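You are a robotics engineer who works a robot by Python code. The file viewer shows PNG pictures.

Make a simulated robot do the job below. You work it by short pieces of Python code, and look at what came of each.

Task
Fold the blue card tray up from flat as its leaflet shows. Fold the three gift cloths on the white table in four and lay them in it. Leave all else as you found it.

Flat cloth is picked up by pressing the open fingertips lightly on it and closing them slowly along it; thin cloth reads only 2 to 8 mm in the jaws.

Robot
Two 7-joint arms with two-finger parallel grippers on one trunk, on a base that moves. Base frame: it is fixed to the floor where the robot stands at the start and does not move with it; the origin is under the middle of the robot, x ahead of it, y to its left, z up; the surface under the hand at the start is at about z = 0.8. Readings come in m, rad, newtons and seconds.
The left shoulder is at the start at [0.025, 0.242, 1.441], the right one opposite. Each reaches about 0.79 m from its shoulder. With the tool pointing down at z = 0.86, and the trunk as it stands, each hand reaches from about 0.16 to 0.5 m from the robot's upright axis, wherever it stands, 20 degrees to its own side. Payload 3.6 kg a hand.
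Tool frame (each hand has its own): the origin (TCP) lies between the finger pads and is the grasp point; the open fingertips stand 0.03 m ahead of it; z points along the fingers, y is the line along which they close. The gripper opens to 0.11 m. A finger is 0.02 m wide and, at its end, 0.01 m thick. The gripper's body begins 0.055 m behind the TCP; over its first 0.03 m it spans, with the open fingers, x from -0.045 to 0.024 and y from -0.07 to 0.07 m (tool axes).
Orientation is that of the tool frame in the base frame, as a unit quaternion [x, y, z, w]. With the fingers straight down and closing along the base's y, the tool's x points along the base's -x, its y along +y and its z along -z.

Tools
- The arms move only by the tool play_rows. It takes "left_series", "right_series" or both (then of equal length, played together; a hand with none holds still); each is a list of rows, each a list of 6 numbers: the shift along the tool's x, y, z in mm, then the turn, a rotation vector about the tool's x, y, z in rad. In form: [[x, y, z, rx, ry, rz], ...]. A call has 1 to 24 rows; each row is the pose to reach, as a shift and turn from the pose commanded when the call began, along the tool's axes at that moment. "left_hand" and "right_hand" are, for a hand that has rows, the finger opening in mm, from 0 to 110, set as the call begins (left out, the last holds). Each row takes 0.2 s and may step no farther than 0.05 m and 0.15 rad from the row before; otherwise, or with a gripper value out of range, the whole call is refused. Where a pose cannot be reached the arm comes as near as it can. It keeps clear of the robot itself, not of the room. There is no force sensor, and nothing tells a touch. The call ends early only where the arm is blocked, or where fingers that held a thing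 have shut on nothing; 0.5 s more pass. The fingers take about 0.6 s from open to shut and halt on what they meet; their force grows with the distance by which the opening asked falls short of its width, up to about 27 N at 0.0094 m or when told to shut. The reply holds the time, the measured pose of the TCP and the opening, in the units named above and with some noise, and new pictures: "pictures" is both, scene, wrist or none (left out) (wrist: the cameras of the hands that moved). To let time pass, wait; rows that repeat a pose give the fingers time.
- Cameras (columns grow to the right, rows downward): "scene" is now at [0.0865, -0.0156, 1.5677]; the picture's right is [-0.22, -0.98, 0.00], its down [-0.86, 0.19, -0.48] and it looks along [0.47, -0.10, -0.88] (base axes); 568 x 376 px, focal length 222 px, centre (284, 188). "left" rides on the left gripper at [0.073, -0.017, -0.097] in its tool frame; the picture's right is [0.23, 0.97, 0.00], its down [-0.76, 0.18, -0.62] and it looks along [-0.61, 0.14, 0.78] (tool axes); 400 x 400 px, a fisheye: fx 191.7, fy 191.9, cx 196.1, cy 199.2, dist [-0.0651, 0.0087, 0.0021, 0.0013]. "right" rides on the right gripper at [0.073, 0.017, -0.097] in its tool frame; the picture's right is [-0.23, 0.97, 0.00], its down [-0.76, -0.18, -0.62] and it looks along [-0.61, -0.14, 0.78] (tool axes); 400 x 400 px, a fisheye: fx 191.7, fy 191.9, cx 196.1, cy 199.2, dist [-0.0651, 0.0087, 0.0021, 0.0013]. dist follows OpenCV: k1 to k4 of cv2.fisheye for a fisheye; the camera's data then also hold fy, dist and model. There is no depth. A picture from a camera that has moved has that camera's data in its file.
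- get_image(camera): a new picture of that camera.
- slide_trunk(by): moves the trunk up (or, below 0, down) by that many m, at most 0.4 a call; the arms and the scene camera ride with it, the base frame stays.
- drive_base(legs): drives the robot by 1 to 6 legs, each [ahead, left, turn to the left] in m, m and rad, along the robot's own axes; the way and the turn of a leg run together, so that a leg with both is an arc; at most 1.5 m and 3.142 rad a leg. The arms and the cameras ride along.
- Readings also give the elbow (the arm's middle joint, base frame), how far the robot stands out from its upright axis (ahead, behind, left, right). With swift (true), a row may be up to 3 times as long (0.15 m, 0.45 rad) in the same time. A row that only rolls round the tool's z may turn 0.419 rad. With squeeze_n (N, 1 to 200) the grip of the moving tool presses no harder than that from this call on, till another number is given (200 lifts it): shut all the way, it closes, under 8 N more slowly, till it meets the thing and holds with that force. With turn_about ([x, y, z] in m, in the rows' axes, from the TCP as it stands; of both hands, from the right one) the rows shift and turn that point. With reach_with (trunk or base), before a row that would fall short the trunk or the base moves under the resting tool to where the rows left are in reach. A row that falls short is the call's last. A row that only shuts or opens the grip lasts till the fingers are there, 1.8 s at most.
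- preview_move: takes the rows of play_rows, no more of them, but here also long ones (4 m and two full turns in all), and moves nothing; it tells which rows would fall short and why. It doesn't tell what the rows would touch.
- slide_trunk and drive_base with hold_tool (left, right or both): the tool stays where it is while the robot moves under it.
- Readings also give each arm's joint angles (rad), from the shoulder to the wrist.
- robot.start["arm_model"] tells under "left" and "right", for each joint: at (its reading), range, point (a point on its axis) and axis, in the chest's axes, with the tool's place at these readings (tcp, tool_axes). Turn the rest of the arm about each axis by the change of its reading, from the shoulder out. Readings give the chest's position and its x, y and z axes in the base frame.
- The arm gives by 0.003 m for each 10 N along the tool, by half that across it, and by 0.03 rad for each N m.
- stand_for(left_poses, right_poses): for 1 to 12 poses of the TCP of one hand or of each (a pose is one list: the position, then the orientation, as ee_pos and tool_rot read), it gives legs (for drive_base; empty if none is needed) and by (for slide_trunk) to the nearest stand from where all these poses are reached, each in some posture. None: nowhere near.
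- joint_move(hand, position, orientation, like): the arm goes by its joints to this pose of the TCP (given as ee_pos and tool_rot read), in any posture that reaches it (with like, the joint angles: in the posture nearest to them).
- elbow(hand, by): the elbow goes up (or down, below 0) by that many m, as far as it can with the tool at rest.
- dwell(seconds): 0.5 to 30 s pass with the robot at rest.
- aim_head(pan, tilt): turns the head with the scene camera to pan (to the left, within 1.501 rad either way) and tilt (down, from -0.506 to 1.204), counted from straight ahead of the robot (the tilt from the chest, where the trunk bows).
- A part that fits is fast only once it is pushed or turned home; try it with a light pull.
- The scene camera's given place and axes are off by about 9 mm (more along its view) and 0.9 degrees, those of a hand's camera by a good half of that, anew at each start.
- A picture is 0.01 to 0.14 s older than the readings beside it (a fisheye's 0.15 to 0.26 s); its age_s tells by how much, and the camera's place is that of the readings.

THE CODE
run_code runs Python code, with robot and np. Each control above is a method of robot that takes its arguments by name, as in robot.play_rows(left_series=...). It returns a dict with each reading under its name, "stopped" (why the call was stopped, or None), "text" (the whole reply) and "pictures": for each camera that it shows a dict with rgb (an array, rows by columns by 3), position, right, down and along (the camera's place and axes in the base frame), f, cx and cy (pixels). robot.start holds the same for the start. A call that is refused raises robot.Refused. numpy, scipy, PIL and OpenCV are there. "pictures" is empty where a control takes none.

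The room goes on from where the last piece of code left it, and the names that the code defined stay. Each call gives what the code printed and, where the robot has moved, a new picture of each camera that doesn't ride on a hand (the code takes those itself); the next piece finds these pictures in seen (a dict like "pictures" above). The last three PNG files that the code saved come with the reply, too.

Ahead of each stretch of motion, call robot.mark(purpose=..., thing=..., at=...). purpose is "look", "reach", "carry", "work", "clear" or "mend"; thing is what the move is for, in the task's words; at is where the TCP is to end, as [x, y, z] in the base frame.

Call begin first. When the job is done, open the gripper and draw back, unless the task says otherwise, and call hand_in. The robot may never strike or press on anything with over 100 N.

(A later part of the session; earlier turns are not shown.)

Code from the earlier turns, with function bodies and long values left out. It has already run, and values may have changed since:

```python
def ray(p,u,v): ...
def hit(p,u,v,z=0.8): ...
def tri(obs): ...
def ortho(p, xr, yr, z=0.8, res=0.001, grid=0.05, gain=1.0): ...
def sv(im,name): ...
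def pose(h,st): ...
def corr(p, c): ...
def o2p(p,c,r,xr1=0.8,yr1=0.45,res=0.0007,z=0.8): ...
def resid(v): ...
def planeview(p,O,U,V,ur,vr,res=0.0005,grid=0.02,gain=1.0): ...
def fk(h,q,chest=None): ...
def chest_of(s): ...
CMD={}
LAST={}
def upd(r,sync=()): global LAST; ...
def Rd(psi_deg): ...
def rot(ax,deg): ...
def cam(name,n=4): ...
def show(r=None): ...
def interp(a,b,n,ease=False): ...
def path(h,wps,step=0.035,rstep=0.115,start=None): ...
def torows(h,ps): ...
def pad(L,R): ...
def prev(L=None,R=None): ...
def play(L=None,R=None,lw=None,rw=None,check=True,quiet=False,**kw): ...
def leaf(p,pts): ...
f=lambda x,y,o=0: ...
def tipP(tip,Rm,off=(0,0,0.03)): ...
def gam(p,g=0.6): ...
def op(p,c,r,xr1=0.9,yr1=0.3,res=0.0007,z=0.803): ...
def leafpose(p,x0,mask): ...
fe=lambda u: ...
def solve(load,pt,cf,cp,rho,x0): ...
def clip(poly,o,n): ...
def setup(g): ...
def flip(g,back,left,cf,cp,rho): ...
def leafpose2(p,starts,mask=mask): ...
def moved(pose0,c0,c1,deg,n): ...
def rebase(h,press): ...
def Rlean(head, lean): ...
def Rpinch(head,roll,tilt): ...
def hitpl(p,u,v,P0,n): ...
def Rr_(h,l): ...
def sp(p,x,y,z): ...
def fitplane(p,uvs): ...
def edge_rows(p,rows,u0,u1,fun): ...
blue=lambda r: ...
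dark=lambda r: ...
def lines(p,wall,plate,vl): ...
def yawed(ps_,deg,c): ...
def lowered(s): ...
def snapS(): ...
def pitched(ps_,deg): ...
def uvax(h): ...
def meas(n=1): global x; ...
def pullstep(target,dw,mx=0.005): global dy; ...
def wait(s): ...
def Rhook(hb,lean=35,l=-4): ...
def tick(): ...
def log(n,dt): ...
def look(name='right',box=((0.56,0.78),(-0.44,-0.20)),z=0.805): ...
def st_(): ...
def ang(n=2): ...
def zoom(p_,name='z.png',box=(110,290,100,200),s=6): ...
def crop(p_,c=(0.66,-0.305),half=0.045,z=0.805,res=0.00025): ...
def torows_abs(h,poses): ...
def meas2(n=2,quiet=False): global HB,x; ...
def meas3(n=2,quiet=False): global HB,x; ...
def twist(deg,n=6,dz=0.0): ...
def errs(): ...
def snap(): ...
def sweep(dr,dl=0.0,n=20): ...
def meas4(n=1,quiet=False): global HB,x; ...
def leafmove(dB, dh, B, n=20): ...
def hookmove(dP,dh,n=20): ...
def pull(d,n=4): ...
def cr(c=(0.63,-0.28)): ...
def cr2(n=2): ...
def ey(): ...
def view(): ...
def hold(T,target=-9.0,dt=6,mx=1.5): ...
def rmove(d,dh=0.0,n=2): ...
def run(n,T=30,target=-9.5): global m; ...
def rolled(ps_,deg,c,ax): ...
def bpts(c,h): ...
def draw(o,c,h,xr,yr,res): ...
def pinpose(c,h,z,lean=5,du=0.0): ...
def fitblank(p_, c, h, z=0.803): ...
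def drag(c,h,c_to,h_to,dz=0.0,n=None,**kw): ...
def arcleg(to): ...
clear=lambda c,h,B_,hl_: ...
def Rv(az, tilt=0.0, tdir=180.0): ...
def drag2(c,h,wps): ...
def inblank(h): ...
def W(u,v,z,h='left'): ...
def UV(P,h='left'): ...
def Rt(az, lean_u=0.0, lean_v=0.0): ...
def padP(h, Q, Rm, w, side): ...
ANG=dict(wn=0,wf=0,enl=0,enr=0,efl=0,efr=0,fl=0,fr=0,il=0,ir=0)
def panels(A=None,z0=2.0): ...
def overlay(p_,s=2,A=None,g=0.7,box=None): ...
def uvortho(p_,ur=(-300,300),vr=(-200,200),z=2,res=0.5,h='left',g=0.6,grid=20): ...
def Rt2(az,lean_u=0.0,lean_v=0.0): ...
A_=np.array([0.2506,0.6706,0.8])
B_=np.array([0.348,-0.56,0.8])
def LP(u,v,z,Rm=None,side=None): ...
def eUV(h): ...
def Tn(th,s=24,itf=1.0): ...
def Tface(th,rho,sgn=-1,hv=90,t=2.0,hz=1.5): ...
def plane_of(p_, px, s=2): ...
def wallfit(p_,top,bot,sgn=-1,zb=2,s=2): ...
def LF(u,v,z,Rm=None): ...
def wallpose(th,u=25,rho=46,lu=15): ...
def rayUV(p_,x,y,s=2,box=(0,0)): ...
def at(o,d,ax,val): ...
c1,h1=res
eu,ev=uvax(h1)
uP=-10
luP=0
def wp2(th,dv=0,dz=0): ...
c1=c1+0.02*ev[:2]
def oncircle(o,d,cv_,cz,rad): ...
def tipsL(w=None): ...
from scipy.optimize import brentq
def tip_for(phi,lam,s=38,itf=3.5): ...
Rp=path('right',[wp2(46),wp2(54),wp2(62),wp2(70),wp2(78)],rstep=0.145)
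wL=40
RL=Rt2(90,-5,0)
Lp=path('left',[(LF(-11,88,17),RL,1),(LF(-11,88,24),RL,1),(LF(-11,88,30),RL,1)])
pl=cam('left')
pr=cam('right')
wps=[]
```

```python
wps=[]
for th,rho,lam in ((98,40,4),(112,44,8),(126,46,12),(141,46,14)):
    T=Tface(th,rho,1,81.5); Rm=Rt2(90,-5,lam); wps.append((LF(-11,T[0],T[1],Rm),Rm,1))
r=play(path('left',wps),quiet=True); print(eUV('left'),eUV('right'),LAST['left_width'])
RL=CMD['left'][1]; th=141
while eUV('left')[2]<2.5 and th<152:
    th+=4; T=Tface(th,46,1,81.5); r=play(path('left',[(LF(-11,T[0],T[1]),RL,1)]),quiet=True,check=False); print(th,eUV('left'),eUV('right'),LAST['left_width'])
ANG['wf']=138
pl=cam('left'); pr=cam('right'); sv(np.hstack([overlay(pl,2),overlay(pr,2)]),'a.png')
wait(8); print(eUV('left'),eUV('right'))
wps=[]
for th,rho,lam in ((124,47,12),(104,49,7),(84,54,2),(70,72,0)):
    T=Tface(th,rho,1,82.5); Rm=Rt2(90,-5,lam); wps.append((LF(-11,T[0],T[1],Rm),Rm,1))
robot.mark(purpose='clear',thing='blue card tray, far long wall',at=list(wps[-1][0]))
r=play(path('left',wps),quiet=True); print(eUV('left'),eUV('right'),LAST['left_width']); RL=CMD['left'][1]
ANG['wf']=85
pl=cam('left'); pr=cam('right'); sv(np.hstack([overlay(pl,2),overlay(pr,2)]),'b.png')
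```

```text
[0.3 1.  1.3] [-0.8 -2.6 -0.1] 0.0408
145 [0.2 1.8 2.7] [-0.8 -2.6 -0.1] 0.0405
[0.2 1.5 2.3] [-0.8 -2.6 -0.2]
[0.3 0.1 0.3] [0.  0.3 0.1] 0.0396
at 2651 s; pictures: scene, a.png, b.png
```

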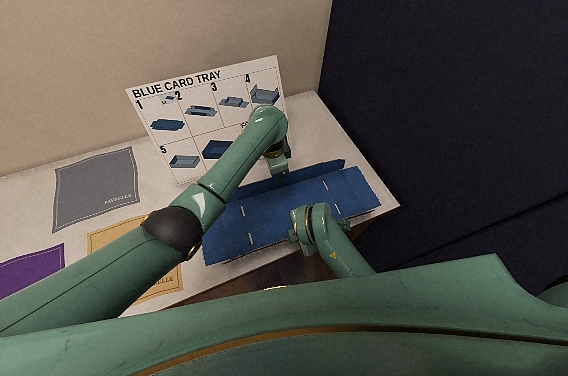

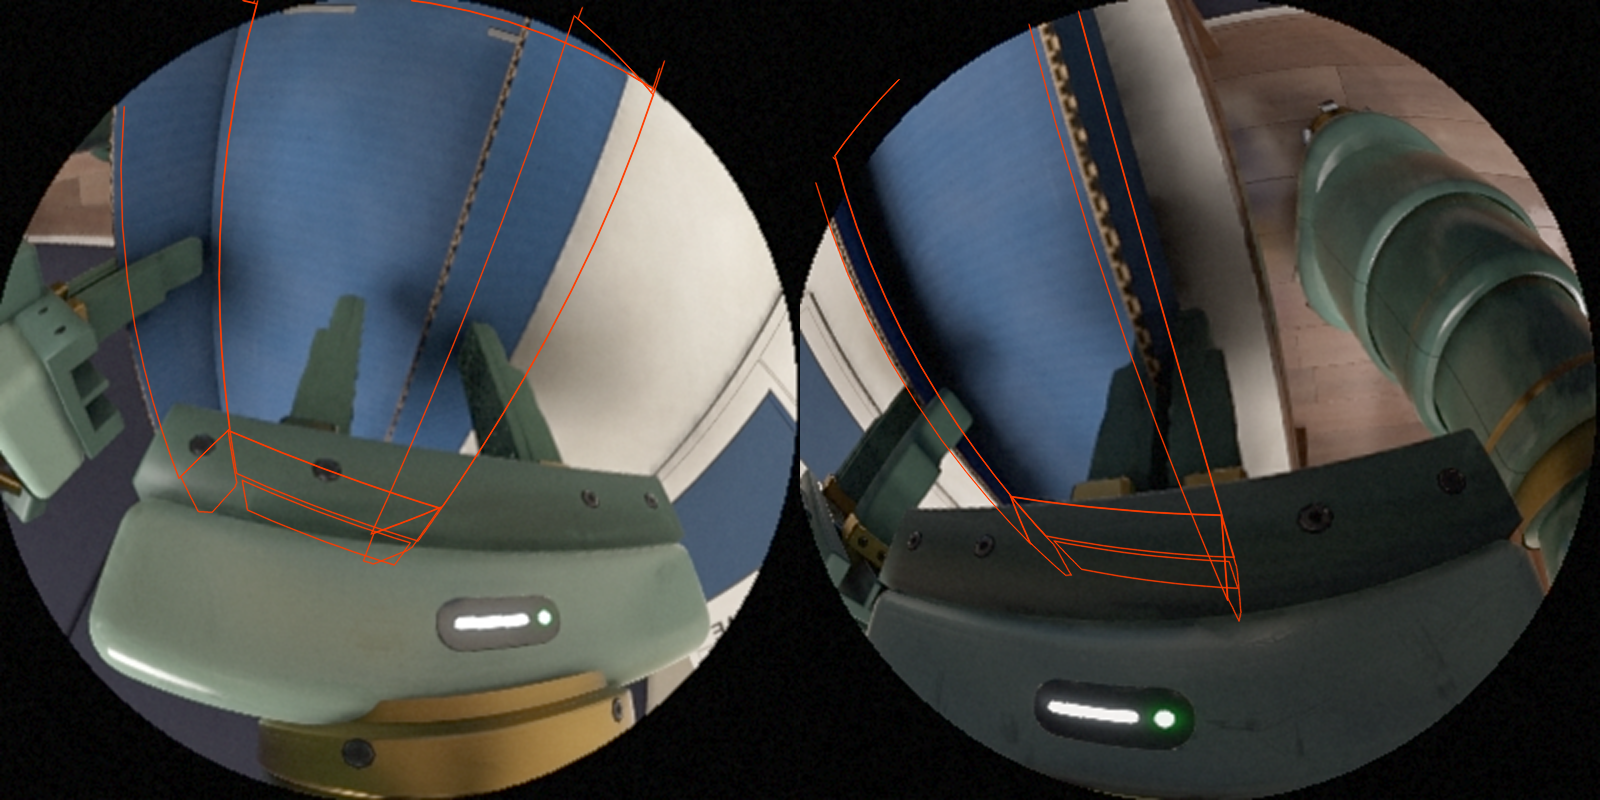

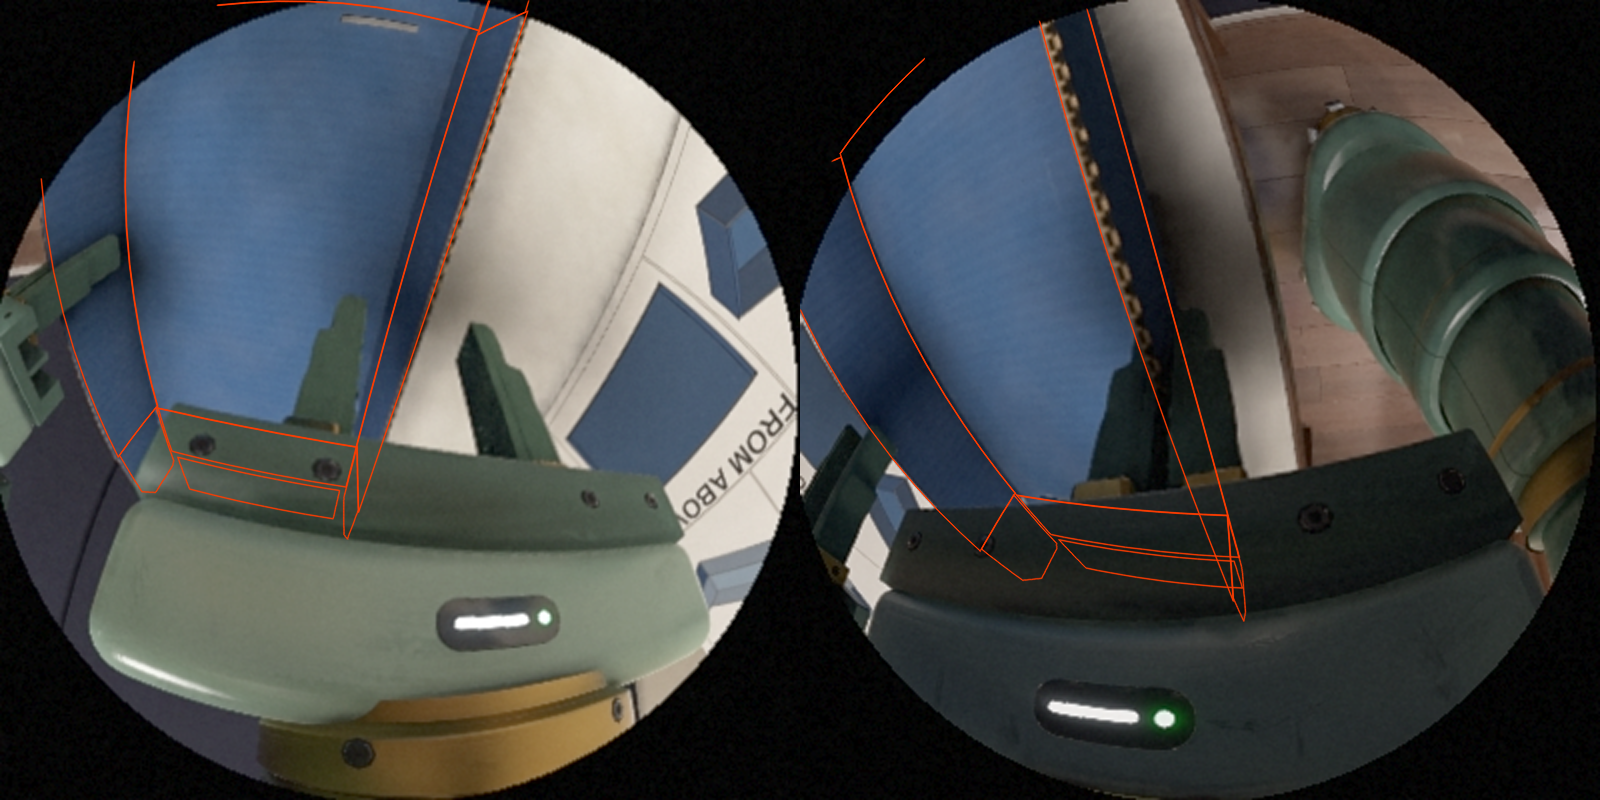

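```python
ANG['wf']=82; ANG['wn']=82
robot.mark(purpose='work',thing='blue card tray, near long wall',at=list(wp2(94)[0]))
r=play(None,path('right',[wp2(86),wp2(94)],rstep=0.145),quiet=True)
RR=Rt2(-90,-4,-4); RLp=Rt2(90,-14,0)
def RT(u,v,z,Rm=None): return tipP(W(u,v,z,'right'),RR if Rm is None else Rm)
def LT(u,v,z,Rm=None): return tipP(W(u,v,z,'left'),RL if Rm is None else Rm)
Rp=path('right',[wallpose(88,uP,112,luP)+(2,),(RT(110,-118,85),RR),(RT(190,-125,80),RR)])
Lp=path('left',[(LT(-11,85,78),RL,2),(LT(-20,10,78,RLp),RLp,3),(LT(-22,0,14,RLp),RLp,2),(LT(-22,0,-2,RLp),RLp,2)])
print(len(Lp),len(Rp),prev(Lp,Rp))
robot.mark(purpose='reach',thing='blue card tray, near right ear',at=list(Rp[-1][0]))
r=play(Lp,Rp,rw=30,quiet=True); RL=RLp; print(eUV('left'),eUV('right')); show()
pl=cam('left'); pr=cam('right'); ps=cam('scene'); sv(np.hstack([overlay(pl,2),overlay(pr,2)]),'b.png'); sv(overlay(ps,3,box=(130,430,90,310)),'a.png')
```

```text
9 9 every row is in reach
[-0.  -0.7  7.3] [-0.7 -0.  -0.4]
left [ 0.4425 -0.1987  0.8344] err mm [-0.7  0.   7.3] rot err [-0.001  0.001  0.002] w 0.0397 elbow [0.2691, 0.078, 1.027] q [0.398, -0.084, -0.778, 1.34, 0.853, -1.731, -0.079]
right [ 0.3204 -0.4176  0.9125] err mm [-0.   0.7 -0.4] rot err [-0.     0.001  0.001] w 0.0302 elbow [0.033, -0.463, 1.0299] q [-0.117, 0.463, -0.159, 2.215, 2.615, 2.367, 0.892]
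t 2654.6 stopped None base [0.0783, -0.0881, -0.163] out [0.44, 0.31, 0.3, 0.44] chest [0.0953, -0.0902, 1.3127]
at 2655 s; pictures: scene, b.png, a.png
```

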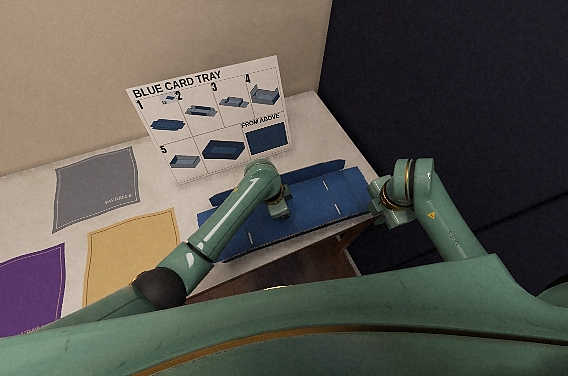

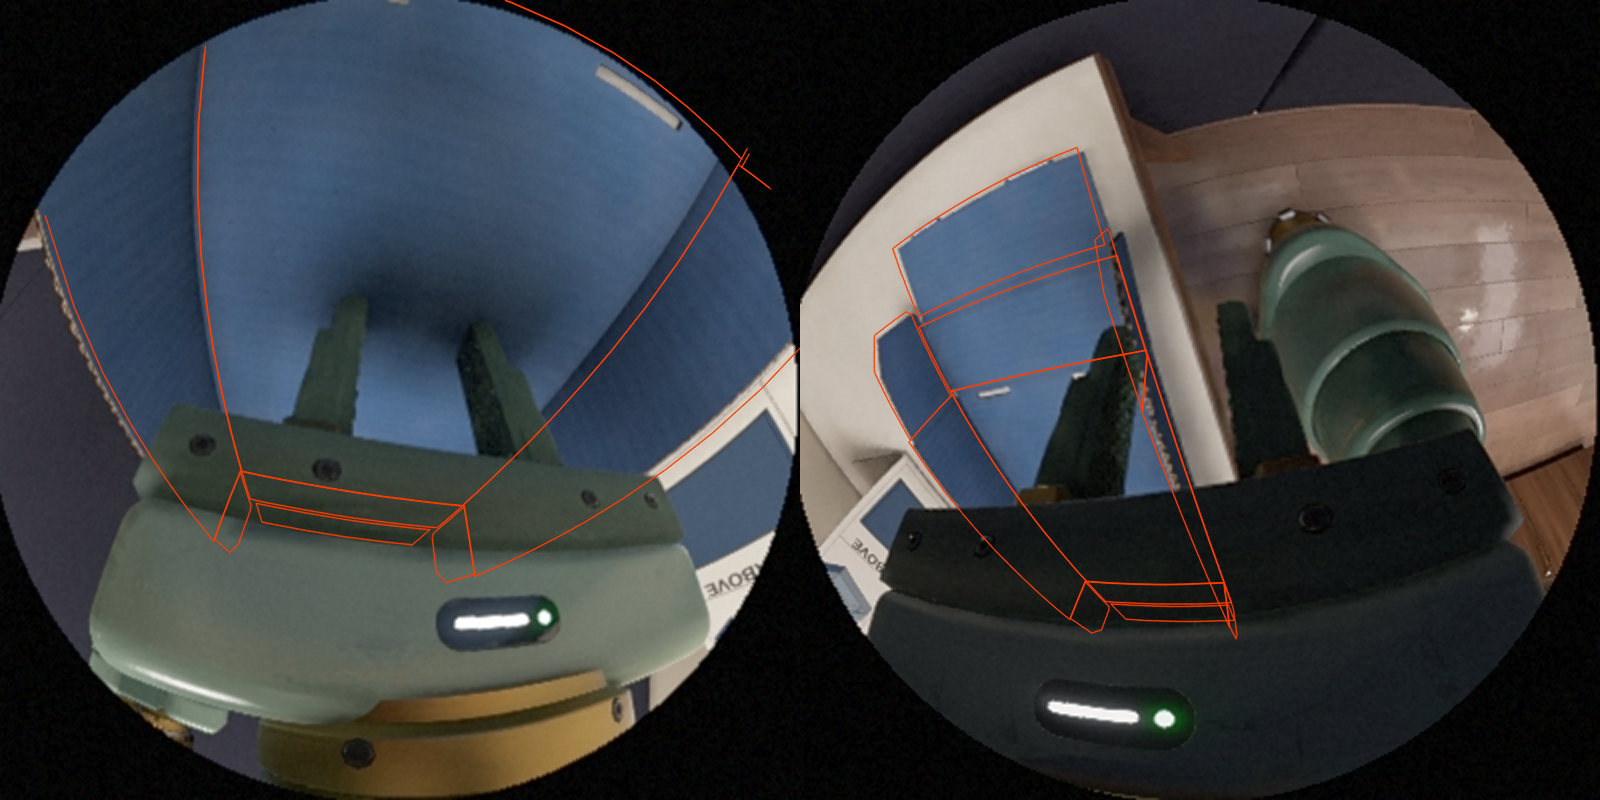

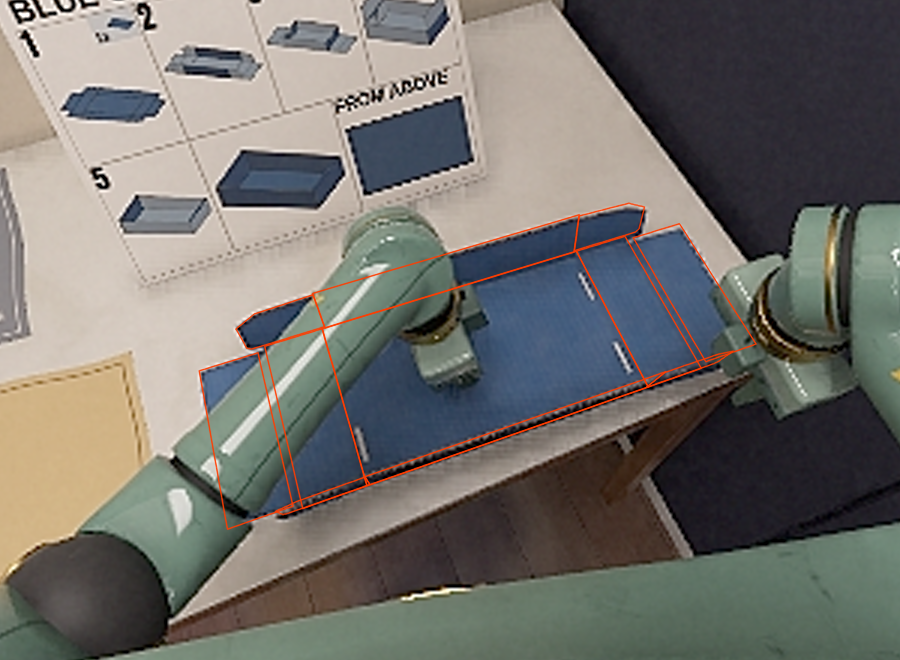

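```python
OFF={'right':(-4,-2),'left':(0,-3)}
def earC(h,su,sv_,b,rad=52,gap=0,hw=(10,12.5)):
    t_=np.radians(b); hv=96.5 if b<80 else (95 if b<100 else 93.8)
    H=np.array([su*144+OFF[h][0],sv_*hv+OFF[h][1]]); t=np.array([su*np.cos(t_),-sv_*np.sin(t_)]); n=np.array([-su*np.sin(t_),-sv_*np.cos(t_)])
    return H+rad*t-(hw[0]*abs(n[0])+hw[1]*abs(n[1])+1.5+gap)*n
RR=Rt2(-90,0,0)
wps=[(RT(*earC('right',1,-1,0,gap=12),38),RR,3)]+[(RT(*earC('right',1,-1,b),38),RR,1) for b in (8,30,52,74,96,116,135)]
Rp=path('right',wps); print(prev(None,Rp))
robot.mark(purpose='work',thing='blue card tray, near right ear',at=list(Rp[-1][0]))
r=play(None,Rp,rw=4,quiet=True); print(eUV('left'),eUV('right'),LAST['right_width'],LAST['right_elbow'])
ANG['enr']=133
pr=cam('right'); sv(overlay(pr,2),'a.png')
wait(1.5); print(eUV('right'))
C0=earC('right',1,-1,135); C1=earC('right',1,-1,105); Cf=earC('right',1,1,0,gap=12)
Rp=path('right',[(RT(*C1,48),RR,1),(RT(C1[0]+12,-20,88),RR,1),(RT(*Cf,88),RR)])
robot.mark(purpose='reach',thing='blue card tray, far right ear',at=list(Rp[-1][0]))
r=play(None,Rp,quiet=True); print(eUV('left'),eUV('right'),LAST['right_width'],LAST['right_elbow'])
ANG['enr']=78
pr=cam('right'); sv(overlay(pr,2),'b.png')
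```

```text
every row is in reach
[ 0.1 -0.7  7.3] [-1.1  0.9 -0.3] 0.0044 [0.1191, -0.373, 1.0031]
[-1.1  0.4  0.1]
[ 0.1 -0.7  7.3] [-0.7 -0.1 -0.7] 0.0044 [0.283, -0.3831, 1.0809]
at 2661 s; pictures: scene, a.png, b.png
```

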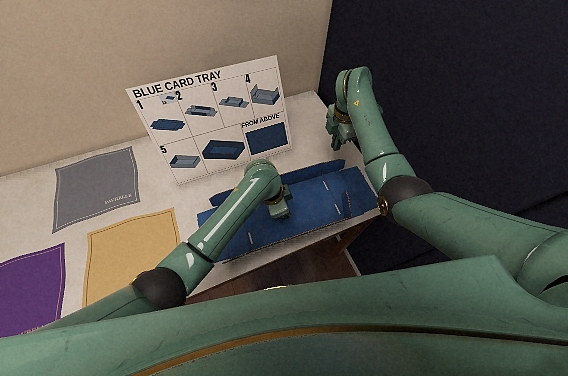

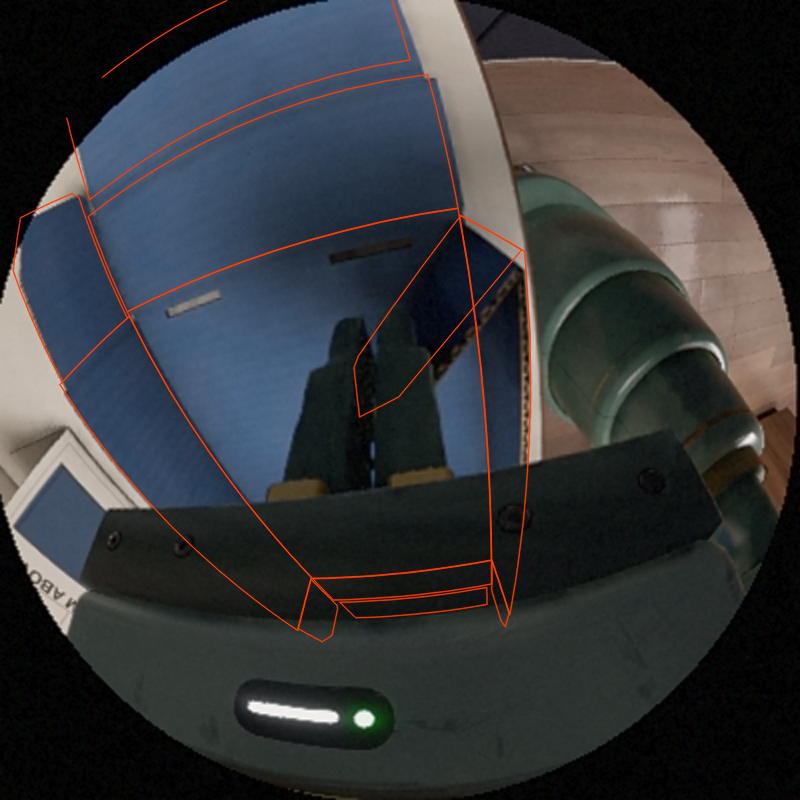

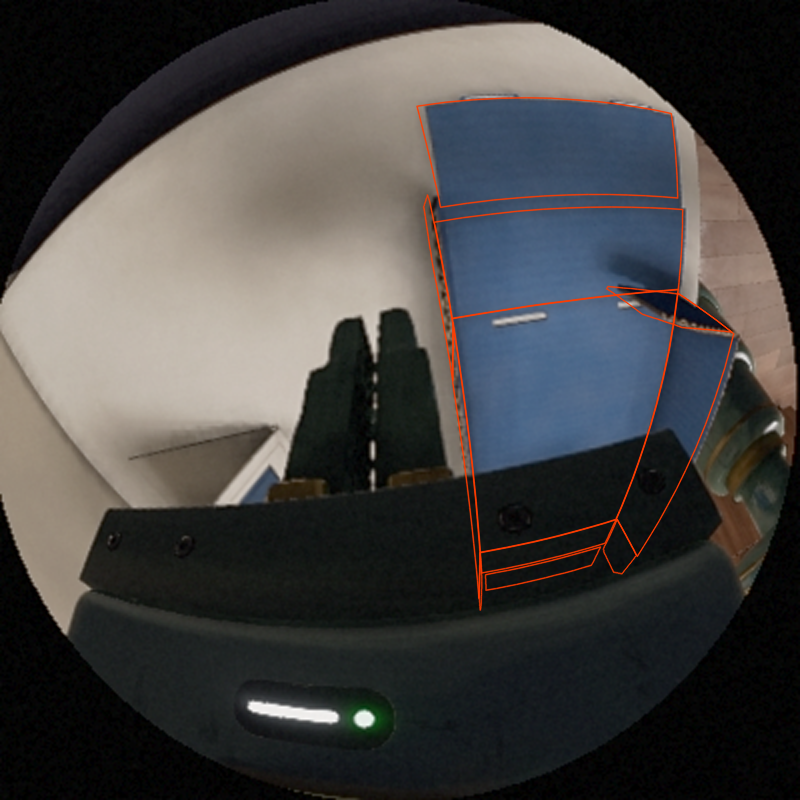

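```python
OFF['right']=(-3,-2.5)
wps=[(RT(*earC('right',1,1,0,gap=12),38),RR,2)]+[(RT(*earC('right',1,1,b),38),RR,1) for b in (8,30,52,74,96,116,137)]
Rp=path('right',wps)
robot.mark(purpose='work',thing='blue card tray, far right ear',at=list(Rp[-1][0]))
r=play(None,Rp,quiet=True); print(eUV('left'),eUV('right'),LAST['right_width'],LAST['right_elbow'])
wait(1.5); print(eUV('right'))
C1=earC('right',1,1,108)
Rm=Rt2(-90,6,-2)
Rp=path('right',[(RT(*C1,48),RR,1),(RT(C1[0]+4,22,90),RR,1),(RT(112,5,92,Rm),Rm)])
robot.mark(purpose='clear',thing='blue card tray, far right ear',at=list(Rp[-1][0]))
r=play(None,Rp,quiet=True); print(eUV('left'),eUV('right'),LAST['right_width'],LAST['right_elbow'])
ANG['efr']=78
pr=cam('right'); sv(overlay(pr,2),'b.png')
```

```text
[ 0.1 -0.7  7.3] [-1.3 -0.1 -0.7] 0.0044 [0.2019, -0.3332, 1.025]
[-0.8 -0.1 -0.5]
[ 0.1 -0.7  7.3] [-0.3  0.4 -0. ] 0.0044 [0.173, -0.3721, 1.016]
at 2666 s; pictures: scene, b.png
```

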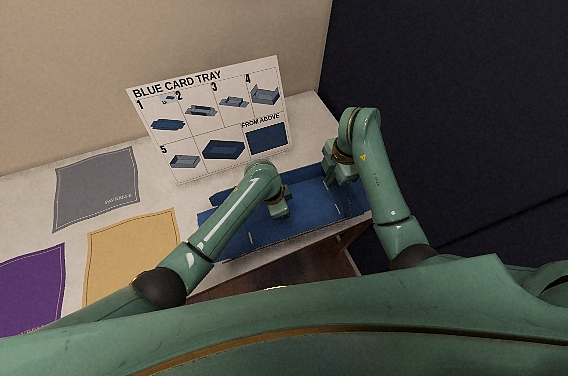

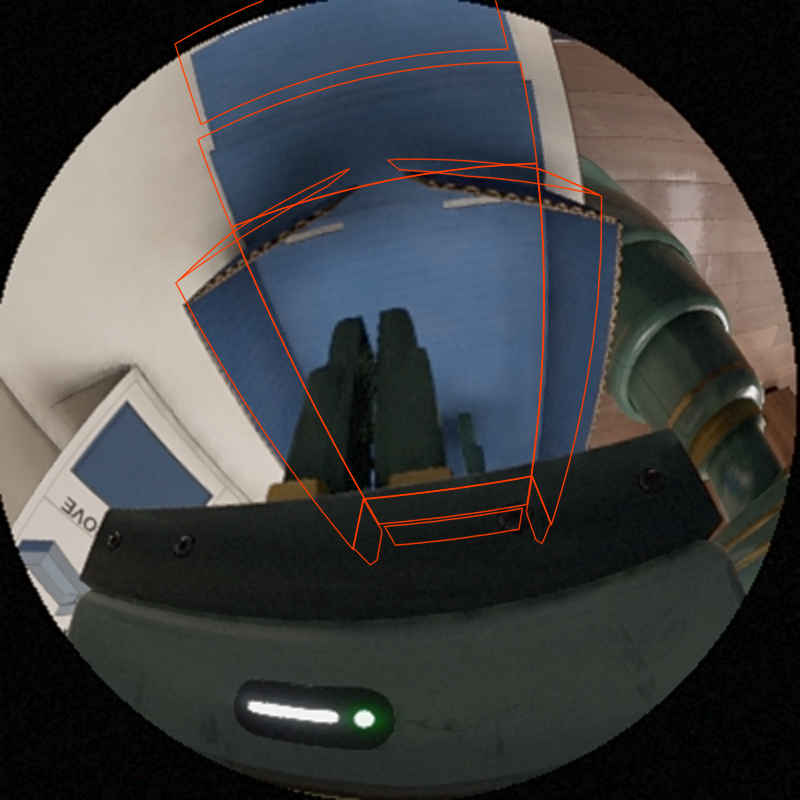

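```python
ANG['enr']=77; ANG['efr']=77; ANG['wn']=81; ANG['wf']=81
RL0=RL; RL=Rt2(90,-3,0); RRp=Rt2(-90,14,-3)
Cn=earC('left',-1,-1,0,gap=13)
Lp=path('left',[(LT(-24,0,30,RL0),RL0,1),(LT(-50,-15,86,RL0),RL0,2),(LT(*Cn,86),RL)])
Rp=path('right',[(RT(90,2,80,RRp),RRp,3),(RT(10,0,45,RRp),RRp,3),(RT(0,0,12,RRp),RRp,1),(RT(0,0,-2.5,RRp),RRp,2)])
print(len(Lp),len(Rp),prev(Lp,Rp))
robot.mark(purpose='reach',thing='blue card tray, near left ear',at=list(Lp[-1][0]))
r=play(Lp,Rp,lw=4,quiet=True); RR=RRp; print(eUV('left'),eUV('right'))
pl=cam('left'); sv(overlay(pl,2),'b.png')
wps=[(LT(*earC('left',-1,-1,0,gap=13),38),RL,2)]+[(LT(*earC('left',-1,-1,b),38),RL,1) for b in (8,30,52,74,96,116,136)]
print(prev(path('left',wps)))
```

```text
9 9 every row is in reach
[ 0.4 -0.3 -0.2] [-0.9  0.7  6.6]
every row is in reach
at 2670 s; pictures: scene, b.png
```

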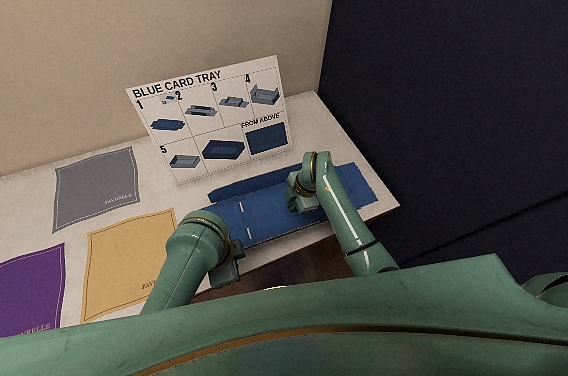

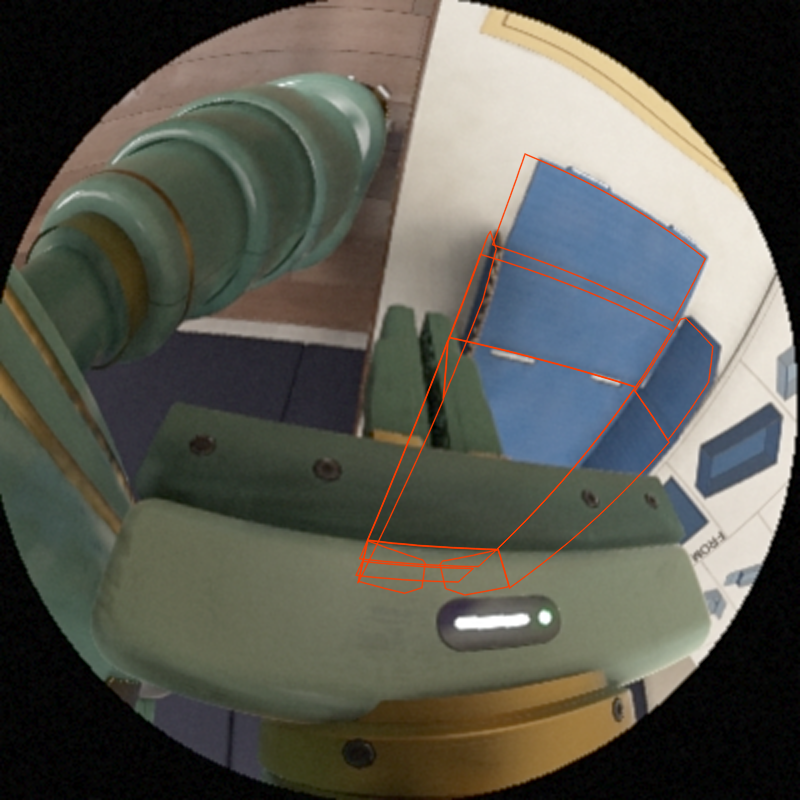

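```python
ps=cam('scene'); sv(overlay(ps,3,box=(130,430,90,310)),'a.png'); sv(uvortho(pl,(-320,-60),(-160,160),res=0.4),'b.png')
```

```text
at 2670 s; pictures: a.png, b.png
```

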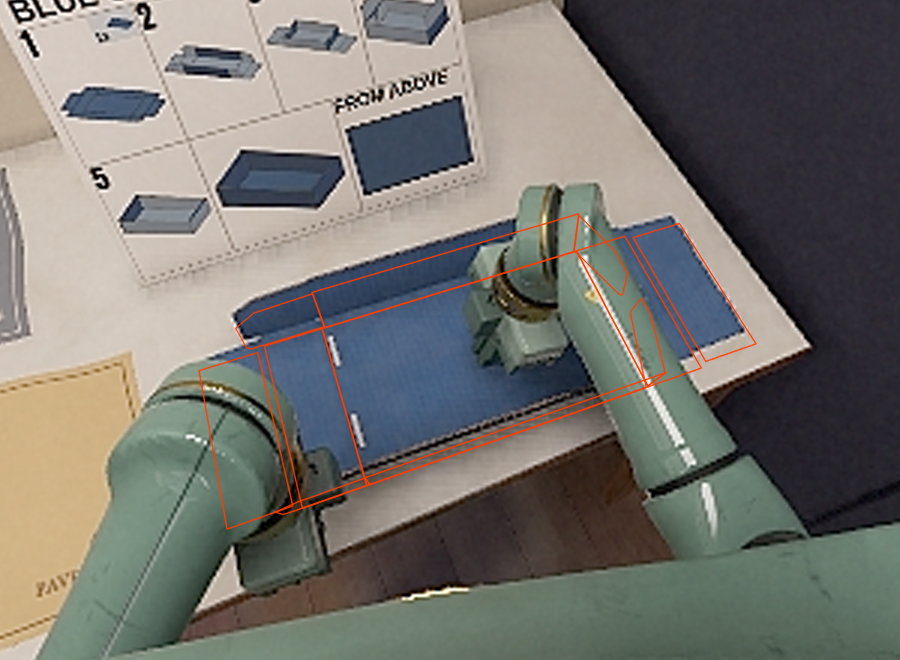

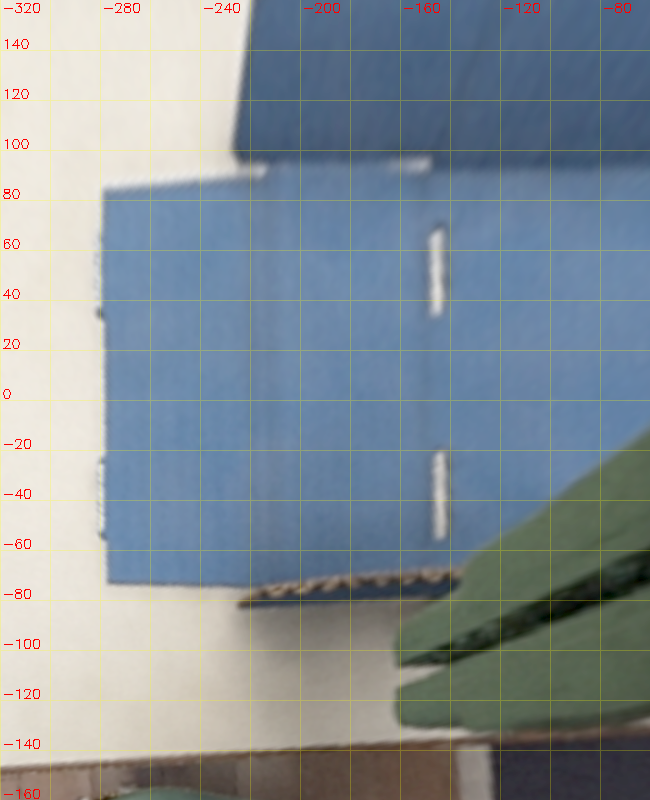

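```python
c1=c1+0.009*ev[:2]-0.003*eu[:2]; h1+=0.3; eu,ev=uvax(h1); OFF['left']=(-1,-2)
wps=[(LT(*earC('left',-1,-1,0,gap=13),38),RL,2)]+[(LT(*earC('left',-1,-1,b),38),RL,1) for b in (8,30,52,74,96,116,136)]
Lp=path('left',wps)
robot.mark(purpose='work',thing='blue card tray, near left ear',at=list(Lp[-1][0]))
r=play(Lp,quiet=True); print(eUV('left'),eUV('right'))
wait(1.5)
C1=earC('left',-1,-1,105); Cf=earC('left',-1,1,0,gap=13)
Lp=path('left',[(LT(*C1,48),RL,1),(LT(C1[0]-12,-20,90),RL,1),(LT(*Cf,88),RL)])
robot.mark(purpose='reach',thing='blue card tray, far left ear',at=list(Lp[-1][0]))
r=play(Lp,quiet=True); print(eUV('left'),eUV('right'))
ANG['enl']=77
pl=cam('left'); sv(overlay(pl,2),'b.png')
print(UV([0.670,-0.315,0.8]),UV([0.641,0.096,0.8]))
```

```text
[-0.1 -0.3 -0.3] [-0.9  0.8  6.6]
[0.1 0.2 0.5] [-0.9  0.8  6.6]
[ 95.6 214.9   0. ] [-316.   196.2    0. ]
at 2676 s; pictures: scene, b.png
```

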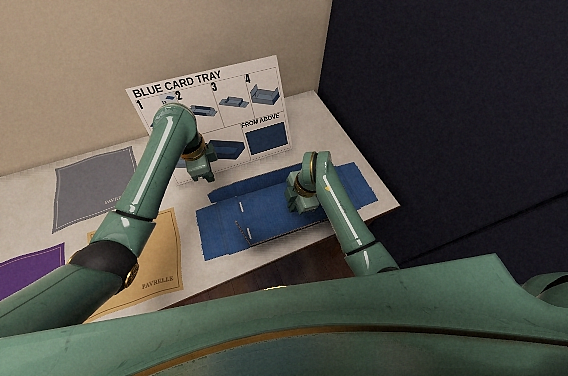

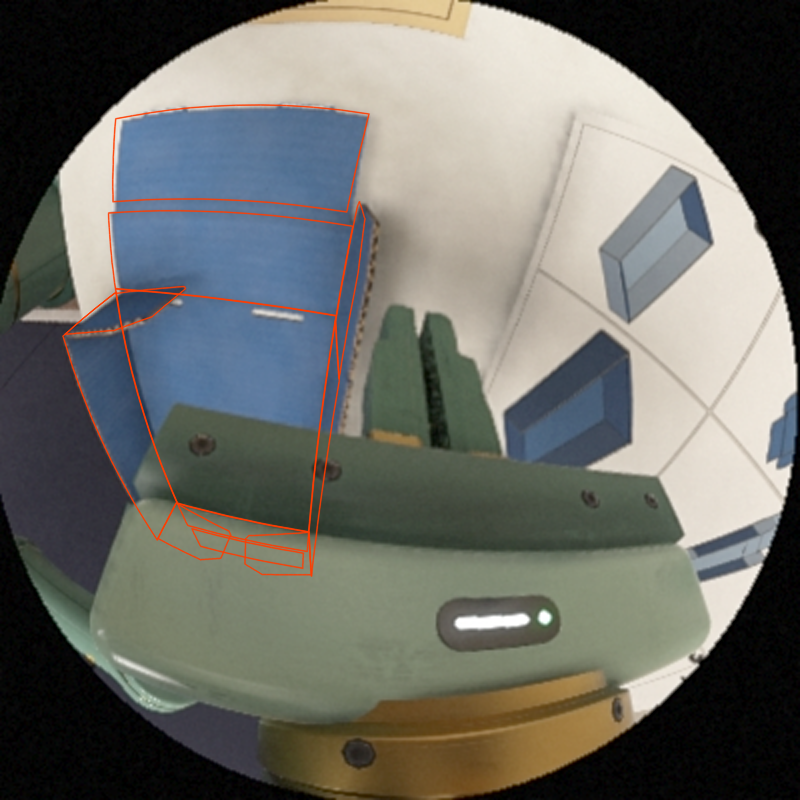

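```python
OFF['left']=(0,2.5)
wps=[(LT(*earC('left',-1,1,0,gap=12),38),RL,2)]+[(LT(*earC('left',-1,1,b),38),RL,1) for b in (8,30,52,74,96,116,136)]
Lp=path('left',wps)
robot.mark(purpose='work',thing='blue card tray, far left ear',at=list(Lp[-1][0]))
r=play(Lp,quiet=True); print(eUV('left'),eUV('right'))
wait(1.5)
C1=earC('left',-1,1,105)
Lp=path('left',[(LT(*C1,48),RL,1),(LT(C1[0]-12,22,92),RL,1),(LT(-200,0,92),RL)])
robot.mark(purpose='clear',thing='blue card tray, far left ear',at=list(Lp[-1][0]))
r=play(Lp,quiet=True); print(eUV('left'),eUV('right'))
ANG['efl']=77
pl=cam('left'); sv(overlay(pl,2),'b.png'); ps=cam('scene'); sv(overlay(ps,3,box=(130,430,90,310)),'a.png')
for t in (0.5,0.55,0.6,0.7,0.8,0.9): print(UV(A_+t*(B_-A_)))
```

```text
[0.2 0.1 0.7] [-0.9  0.9  6.6]
[ 0.3 -0.2  1. ] [-0.9  0.9  6.6]
[-283.8 -146.4    0. ]
[-222.2 -143.1    0. ]
[-160.6 -139.7    0. ]
[ -37.3 -133.1    0. ]
[  86.  -126.4    0. ]
[ 209.2 -119.7    0. ]
at 2681 s; pictures: scene, b.png, a.png
```

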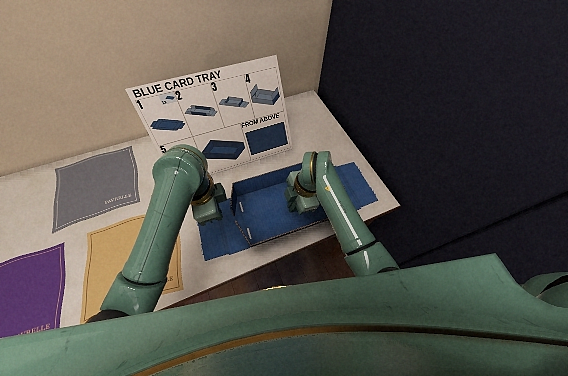

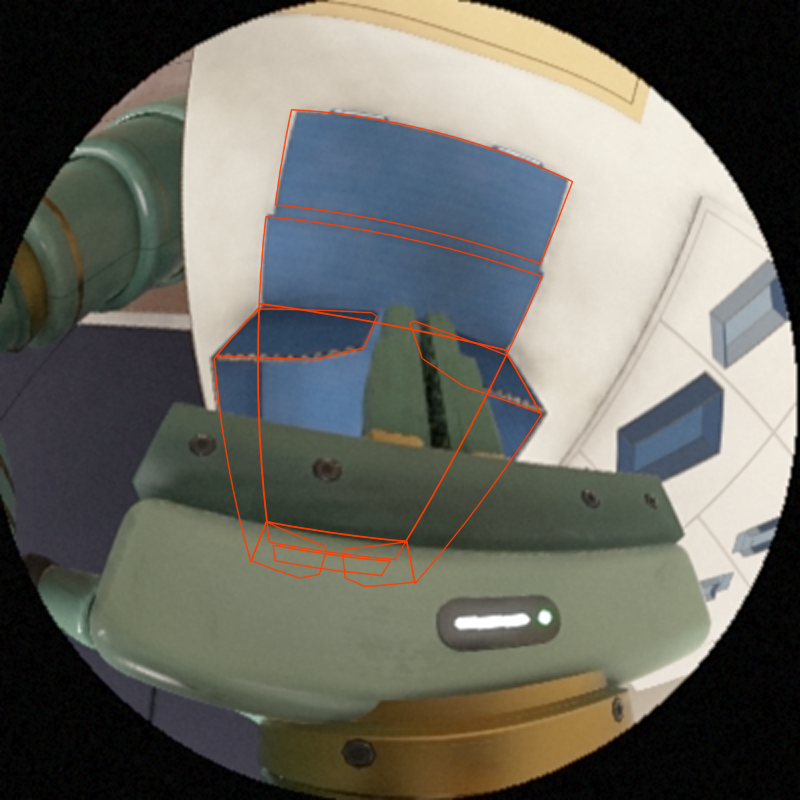

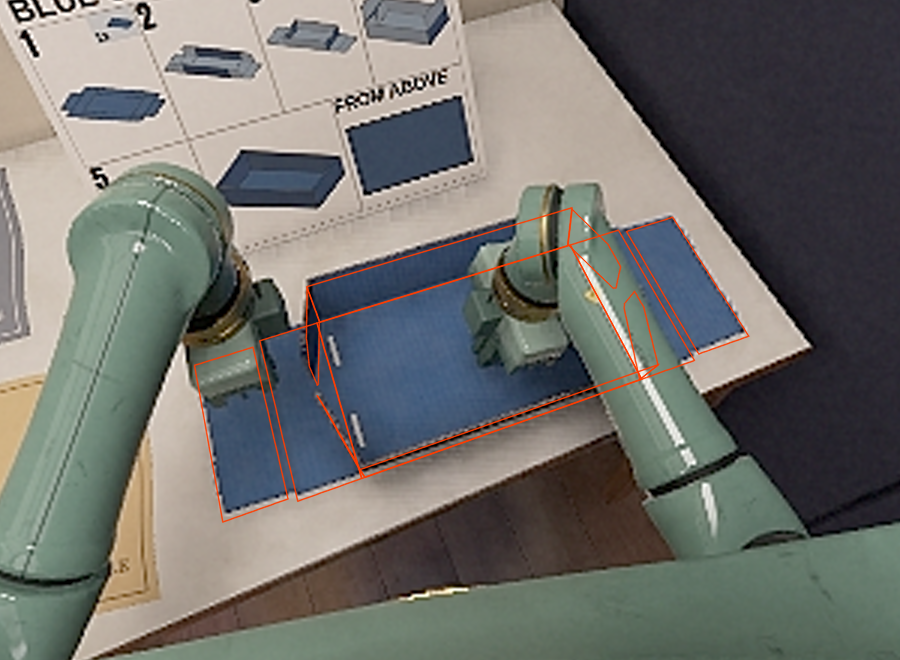

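```python
ANG['wf']=79
wL=90
def LB(u,v,z,Rm=None,w=None): return padP('left',W(u,v,z),RL if Rm is None else Rm,wL if w is None else w,-eu)
P0=CMD['right'][0]; Pd=P0+np.array([0,0,0.001])-0.092*ev
c_old=c1.copy(); c1=c1-0.089*ev[:2]
RL=Rt2(0,-48,0)
Lp=path('left',[(LB(-305,-76,30),RL)],rstep=0.14); Rp=path('right',[(Pd,RR,len(Lp)-2)])
print(len(Lp),prev(Lp,Rp)); print(prev(Lp+path('left',[(LB(-305,-76,-16),RL),(LB(-262,-76,-16),RL),(LB(-243,-76,28),RL),(LB(-152,-30,45),RL)],start=Lp[-1]),Rp))
print([UV(p[0]).tolist() for p in Lp[::3]])
```

```text
13 every row is in reach
every row is in reach
[[-208.9, 76.3, 119.0], [-231.0, 38.2, 110.1], [-253.1, 0.2, 101.3], [-275.1, -37.9, 92.4], [-297.2, -76.0, 83.5]]
at 2681 s; pictures: scene
```

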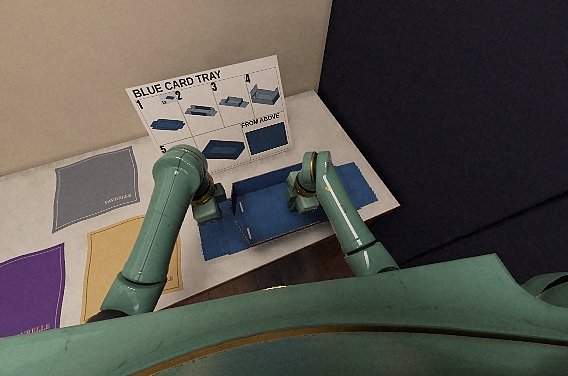

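```python
robot.mark(purpose='reach',thing='blue card tray, left end wall',at=list(Lp[-1][0]))
r=play(Lp,Rp,lw=wL,quiet=True); print(eUV('left'),eUV('right')); show()
pl=cam('left'); ps=cam('scene'); sv(overlay(ps,3,box=(130,430,90,310)),'a.png'); sv(np.hstack([overlay(pl,2),uvortho(pl,(-360,-40),(-160,160),res=0.4)]),'b.png')
```

```text
[ 0.2 -0.6 -0.1] [-1.1  3.1  5.1]
left [0.2798 0.068  0.8834] err mm [-0.6 -0.2 -0.1] rot err [ 0.004  0.002 -0.002] w 0.09 elbow [0.1479, 0.4202, 1.1621] q [-0.44, 1.094, -0.562, 2.182, 1.433, -0.552, -2.522]
right [ 0.3535 -0.2364  0.8357] err mm [3.1 1.1 5.1] rot err [ 0.002 -0.01   0.001] w 0.0034 elbow [0.0561, -0.3119, 0.9988] q [-0.108, -0.028, -0.279, 1.895, 2.628, 2.039, 0.983]
t 2684.4 stopped None base [0.0783, -0.0881, -0.163] out [0.36, 0.31, 0.59, 0.3] chest [0.0965, -0.0903, 1.3121]
at 2684 s; pictures: scene, a.png, b.png
```

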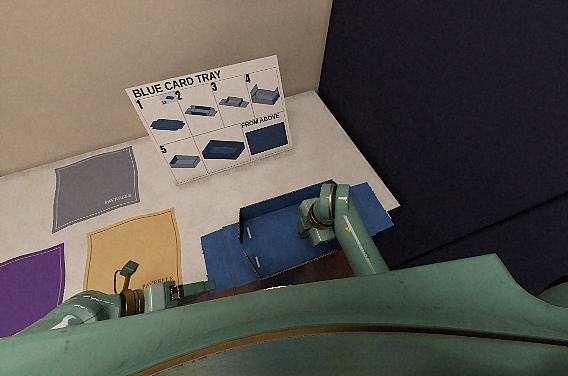

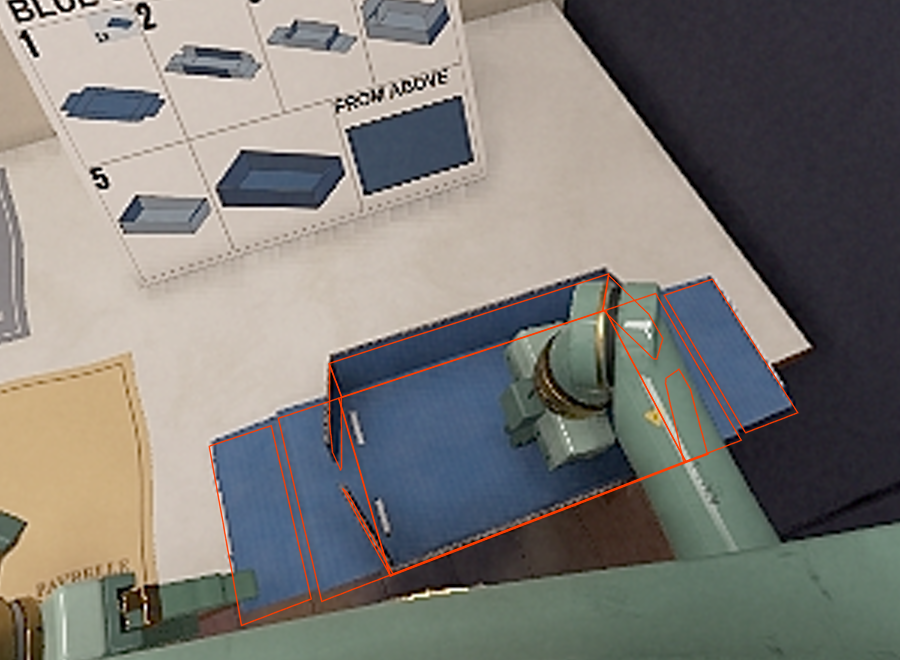

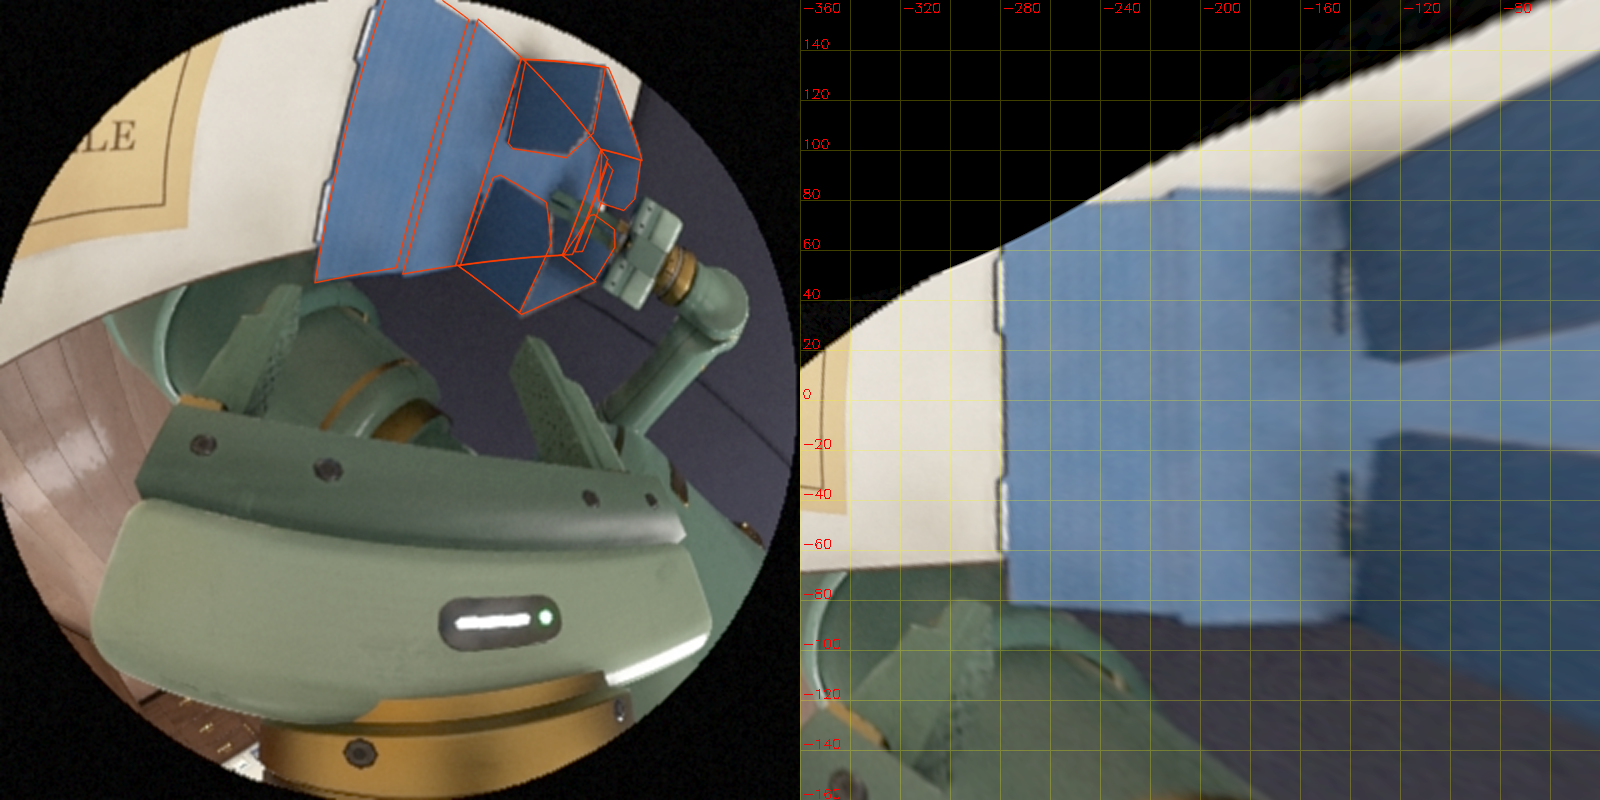

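```python
Lp=path('left',[(LB(-292,-82,-13),RL,2),(LB(-263,-82,-13),RL,2),(LB(-259,-82,0),RL,1),(LB(-254,-81,14),RL,1),(LB(-244,-76,30),RL,1)])
robot.mark(purpose='work',thing='blue card tray, left end wall',at=list(Lp[-1][0]))
r=play(Lp,quiet=True); print(eUV('left'),eUV('right'))
ANG['fl']=14; ANG['il']=13
pl=cam('left'); sv(overlay(pl,2),'b.png')
```

```text
[-0.6 -0.6  0.2] [-0.8  2.9  5.1]
at 2686 s; pictures: scene, b.png
```

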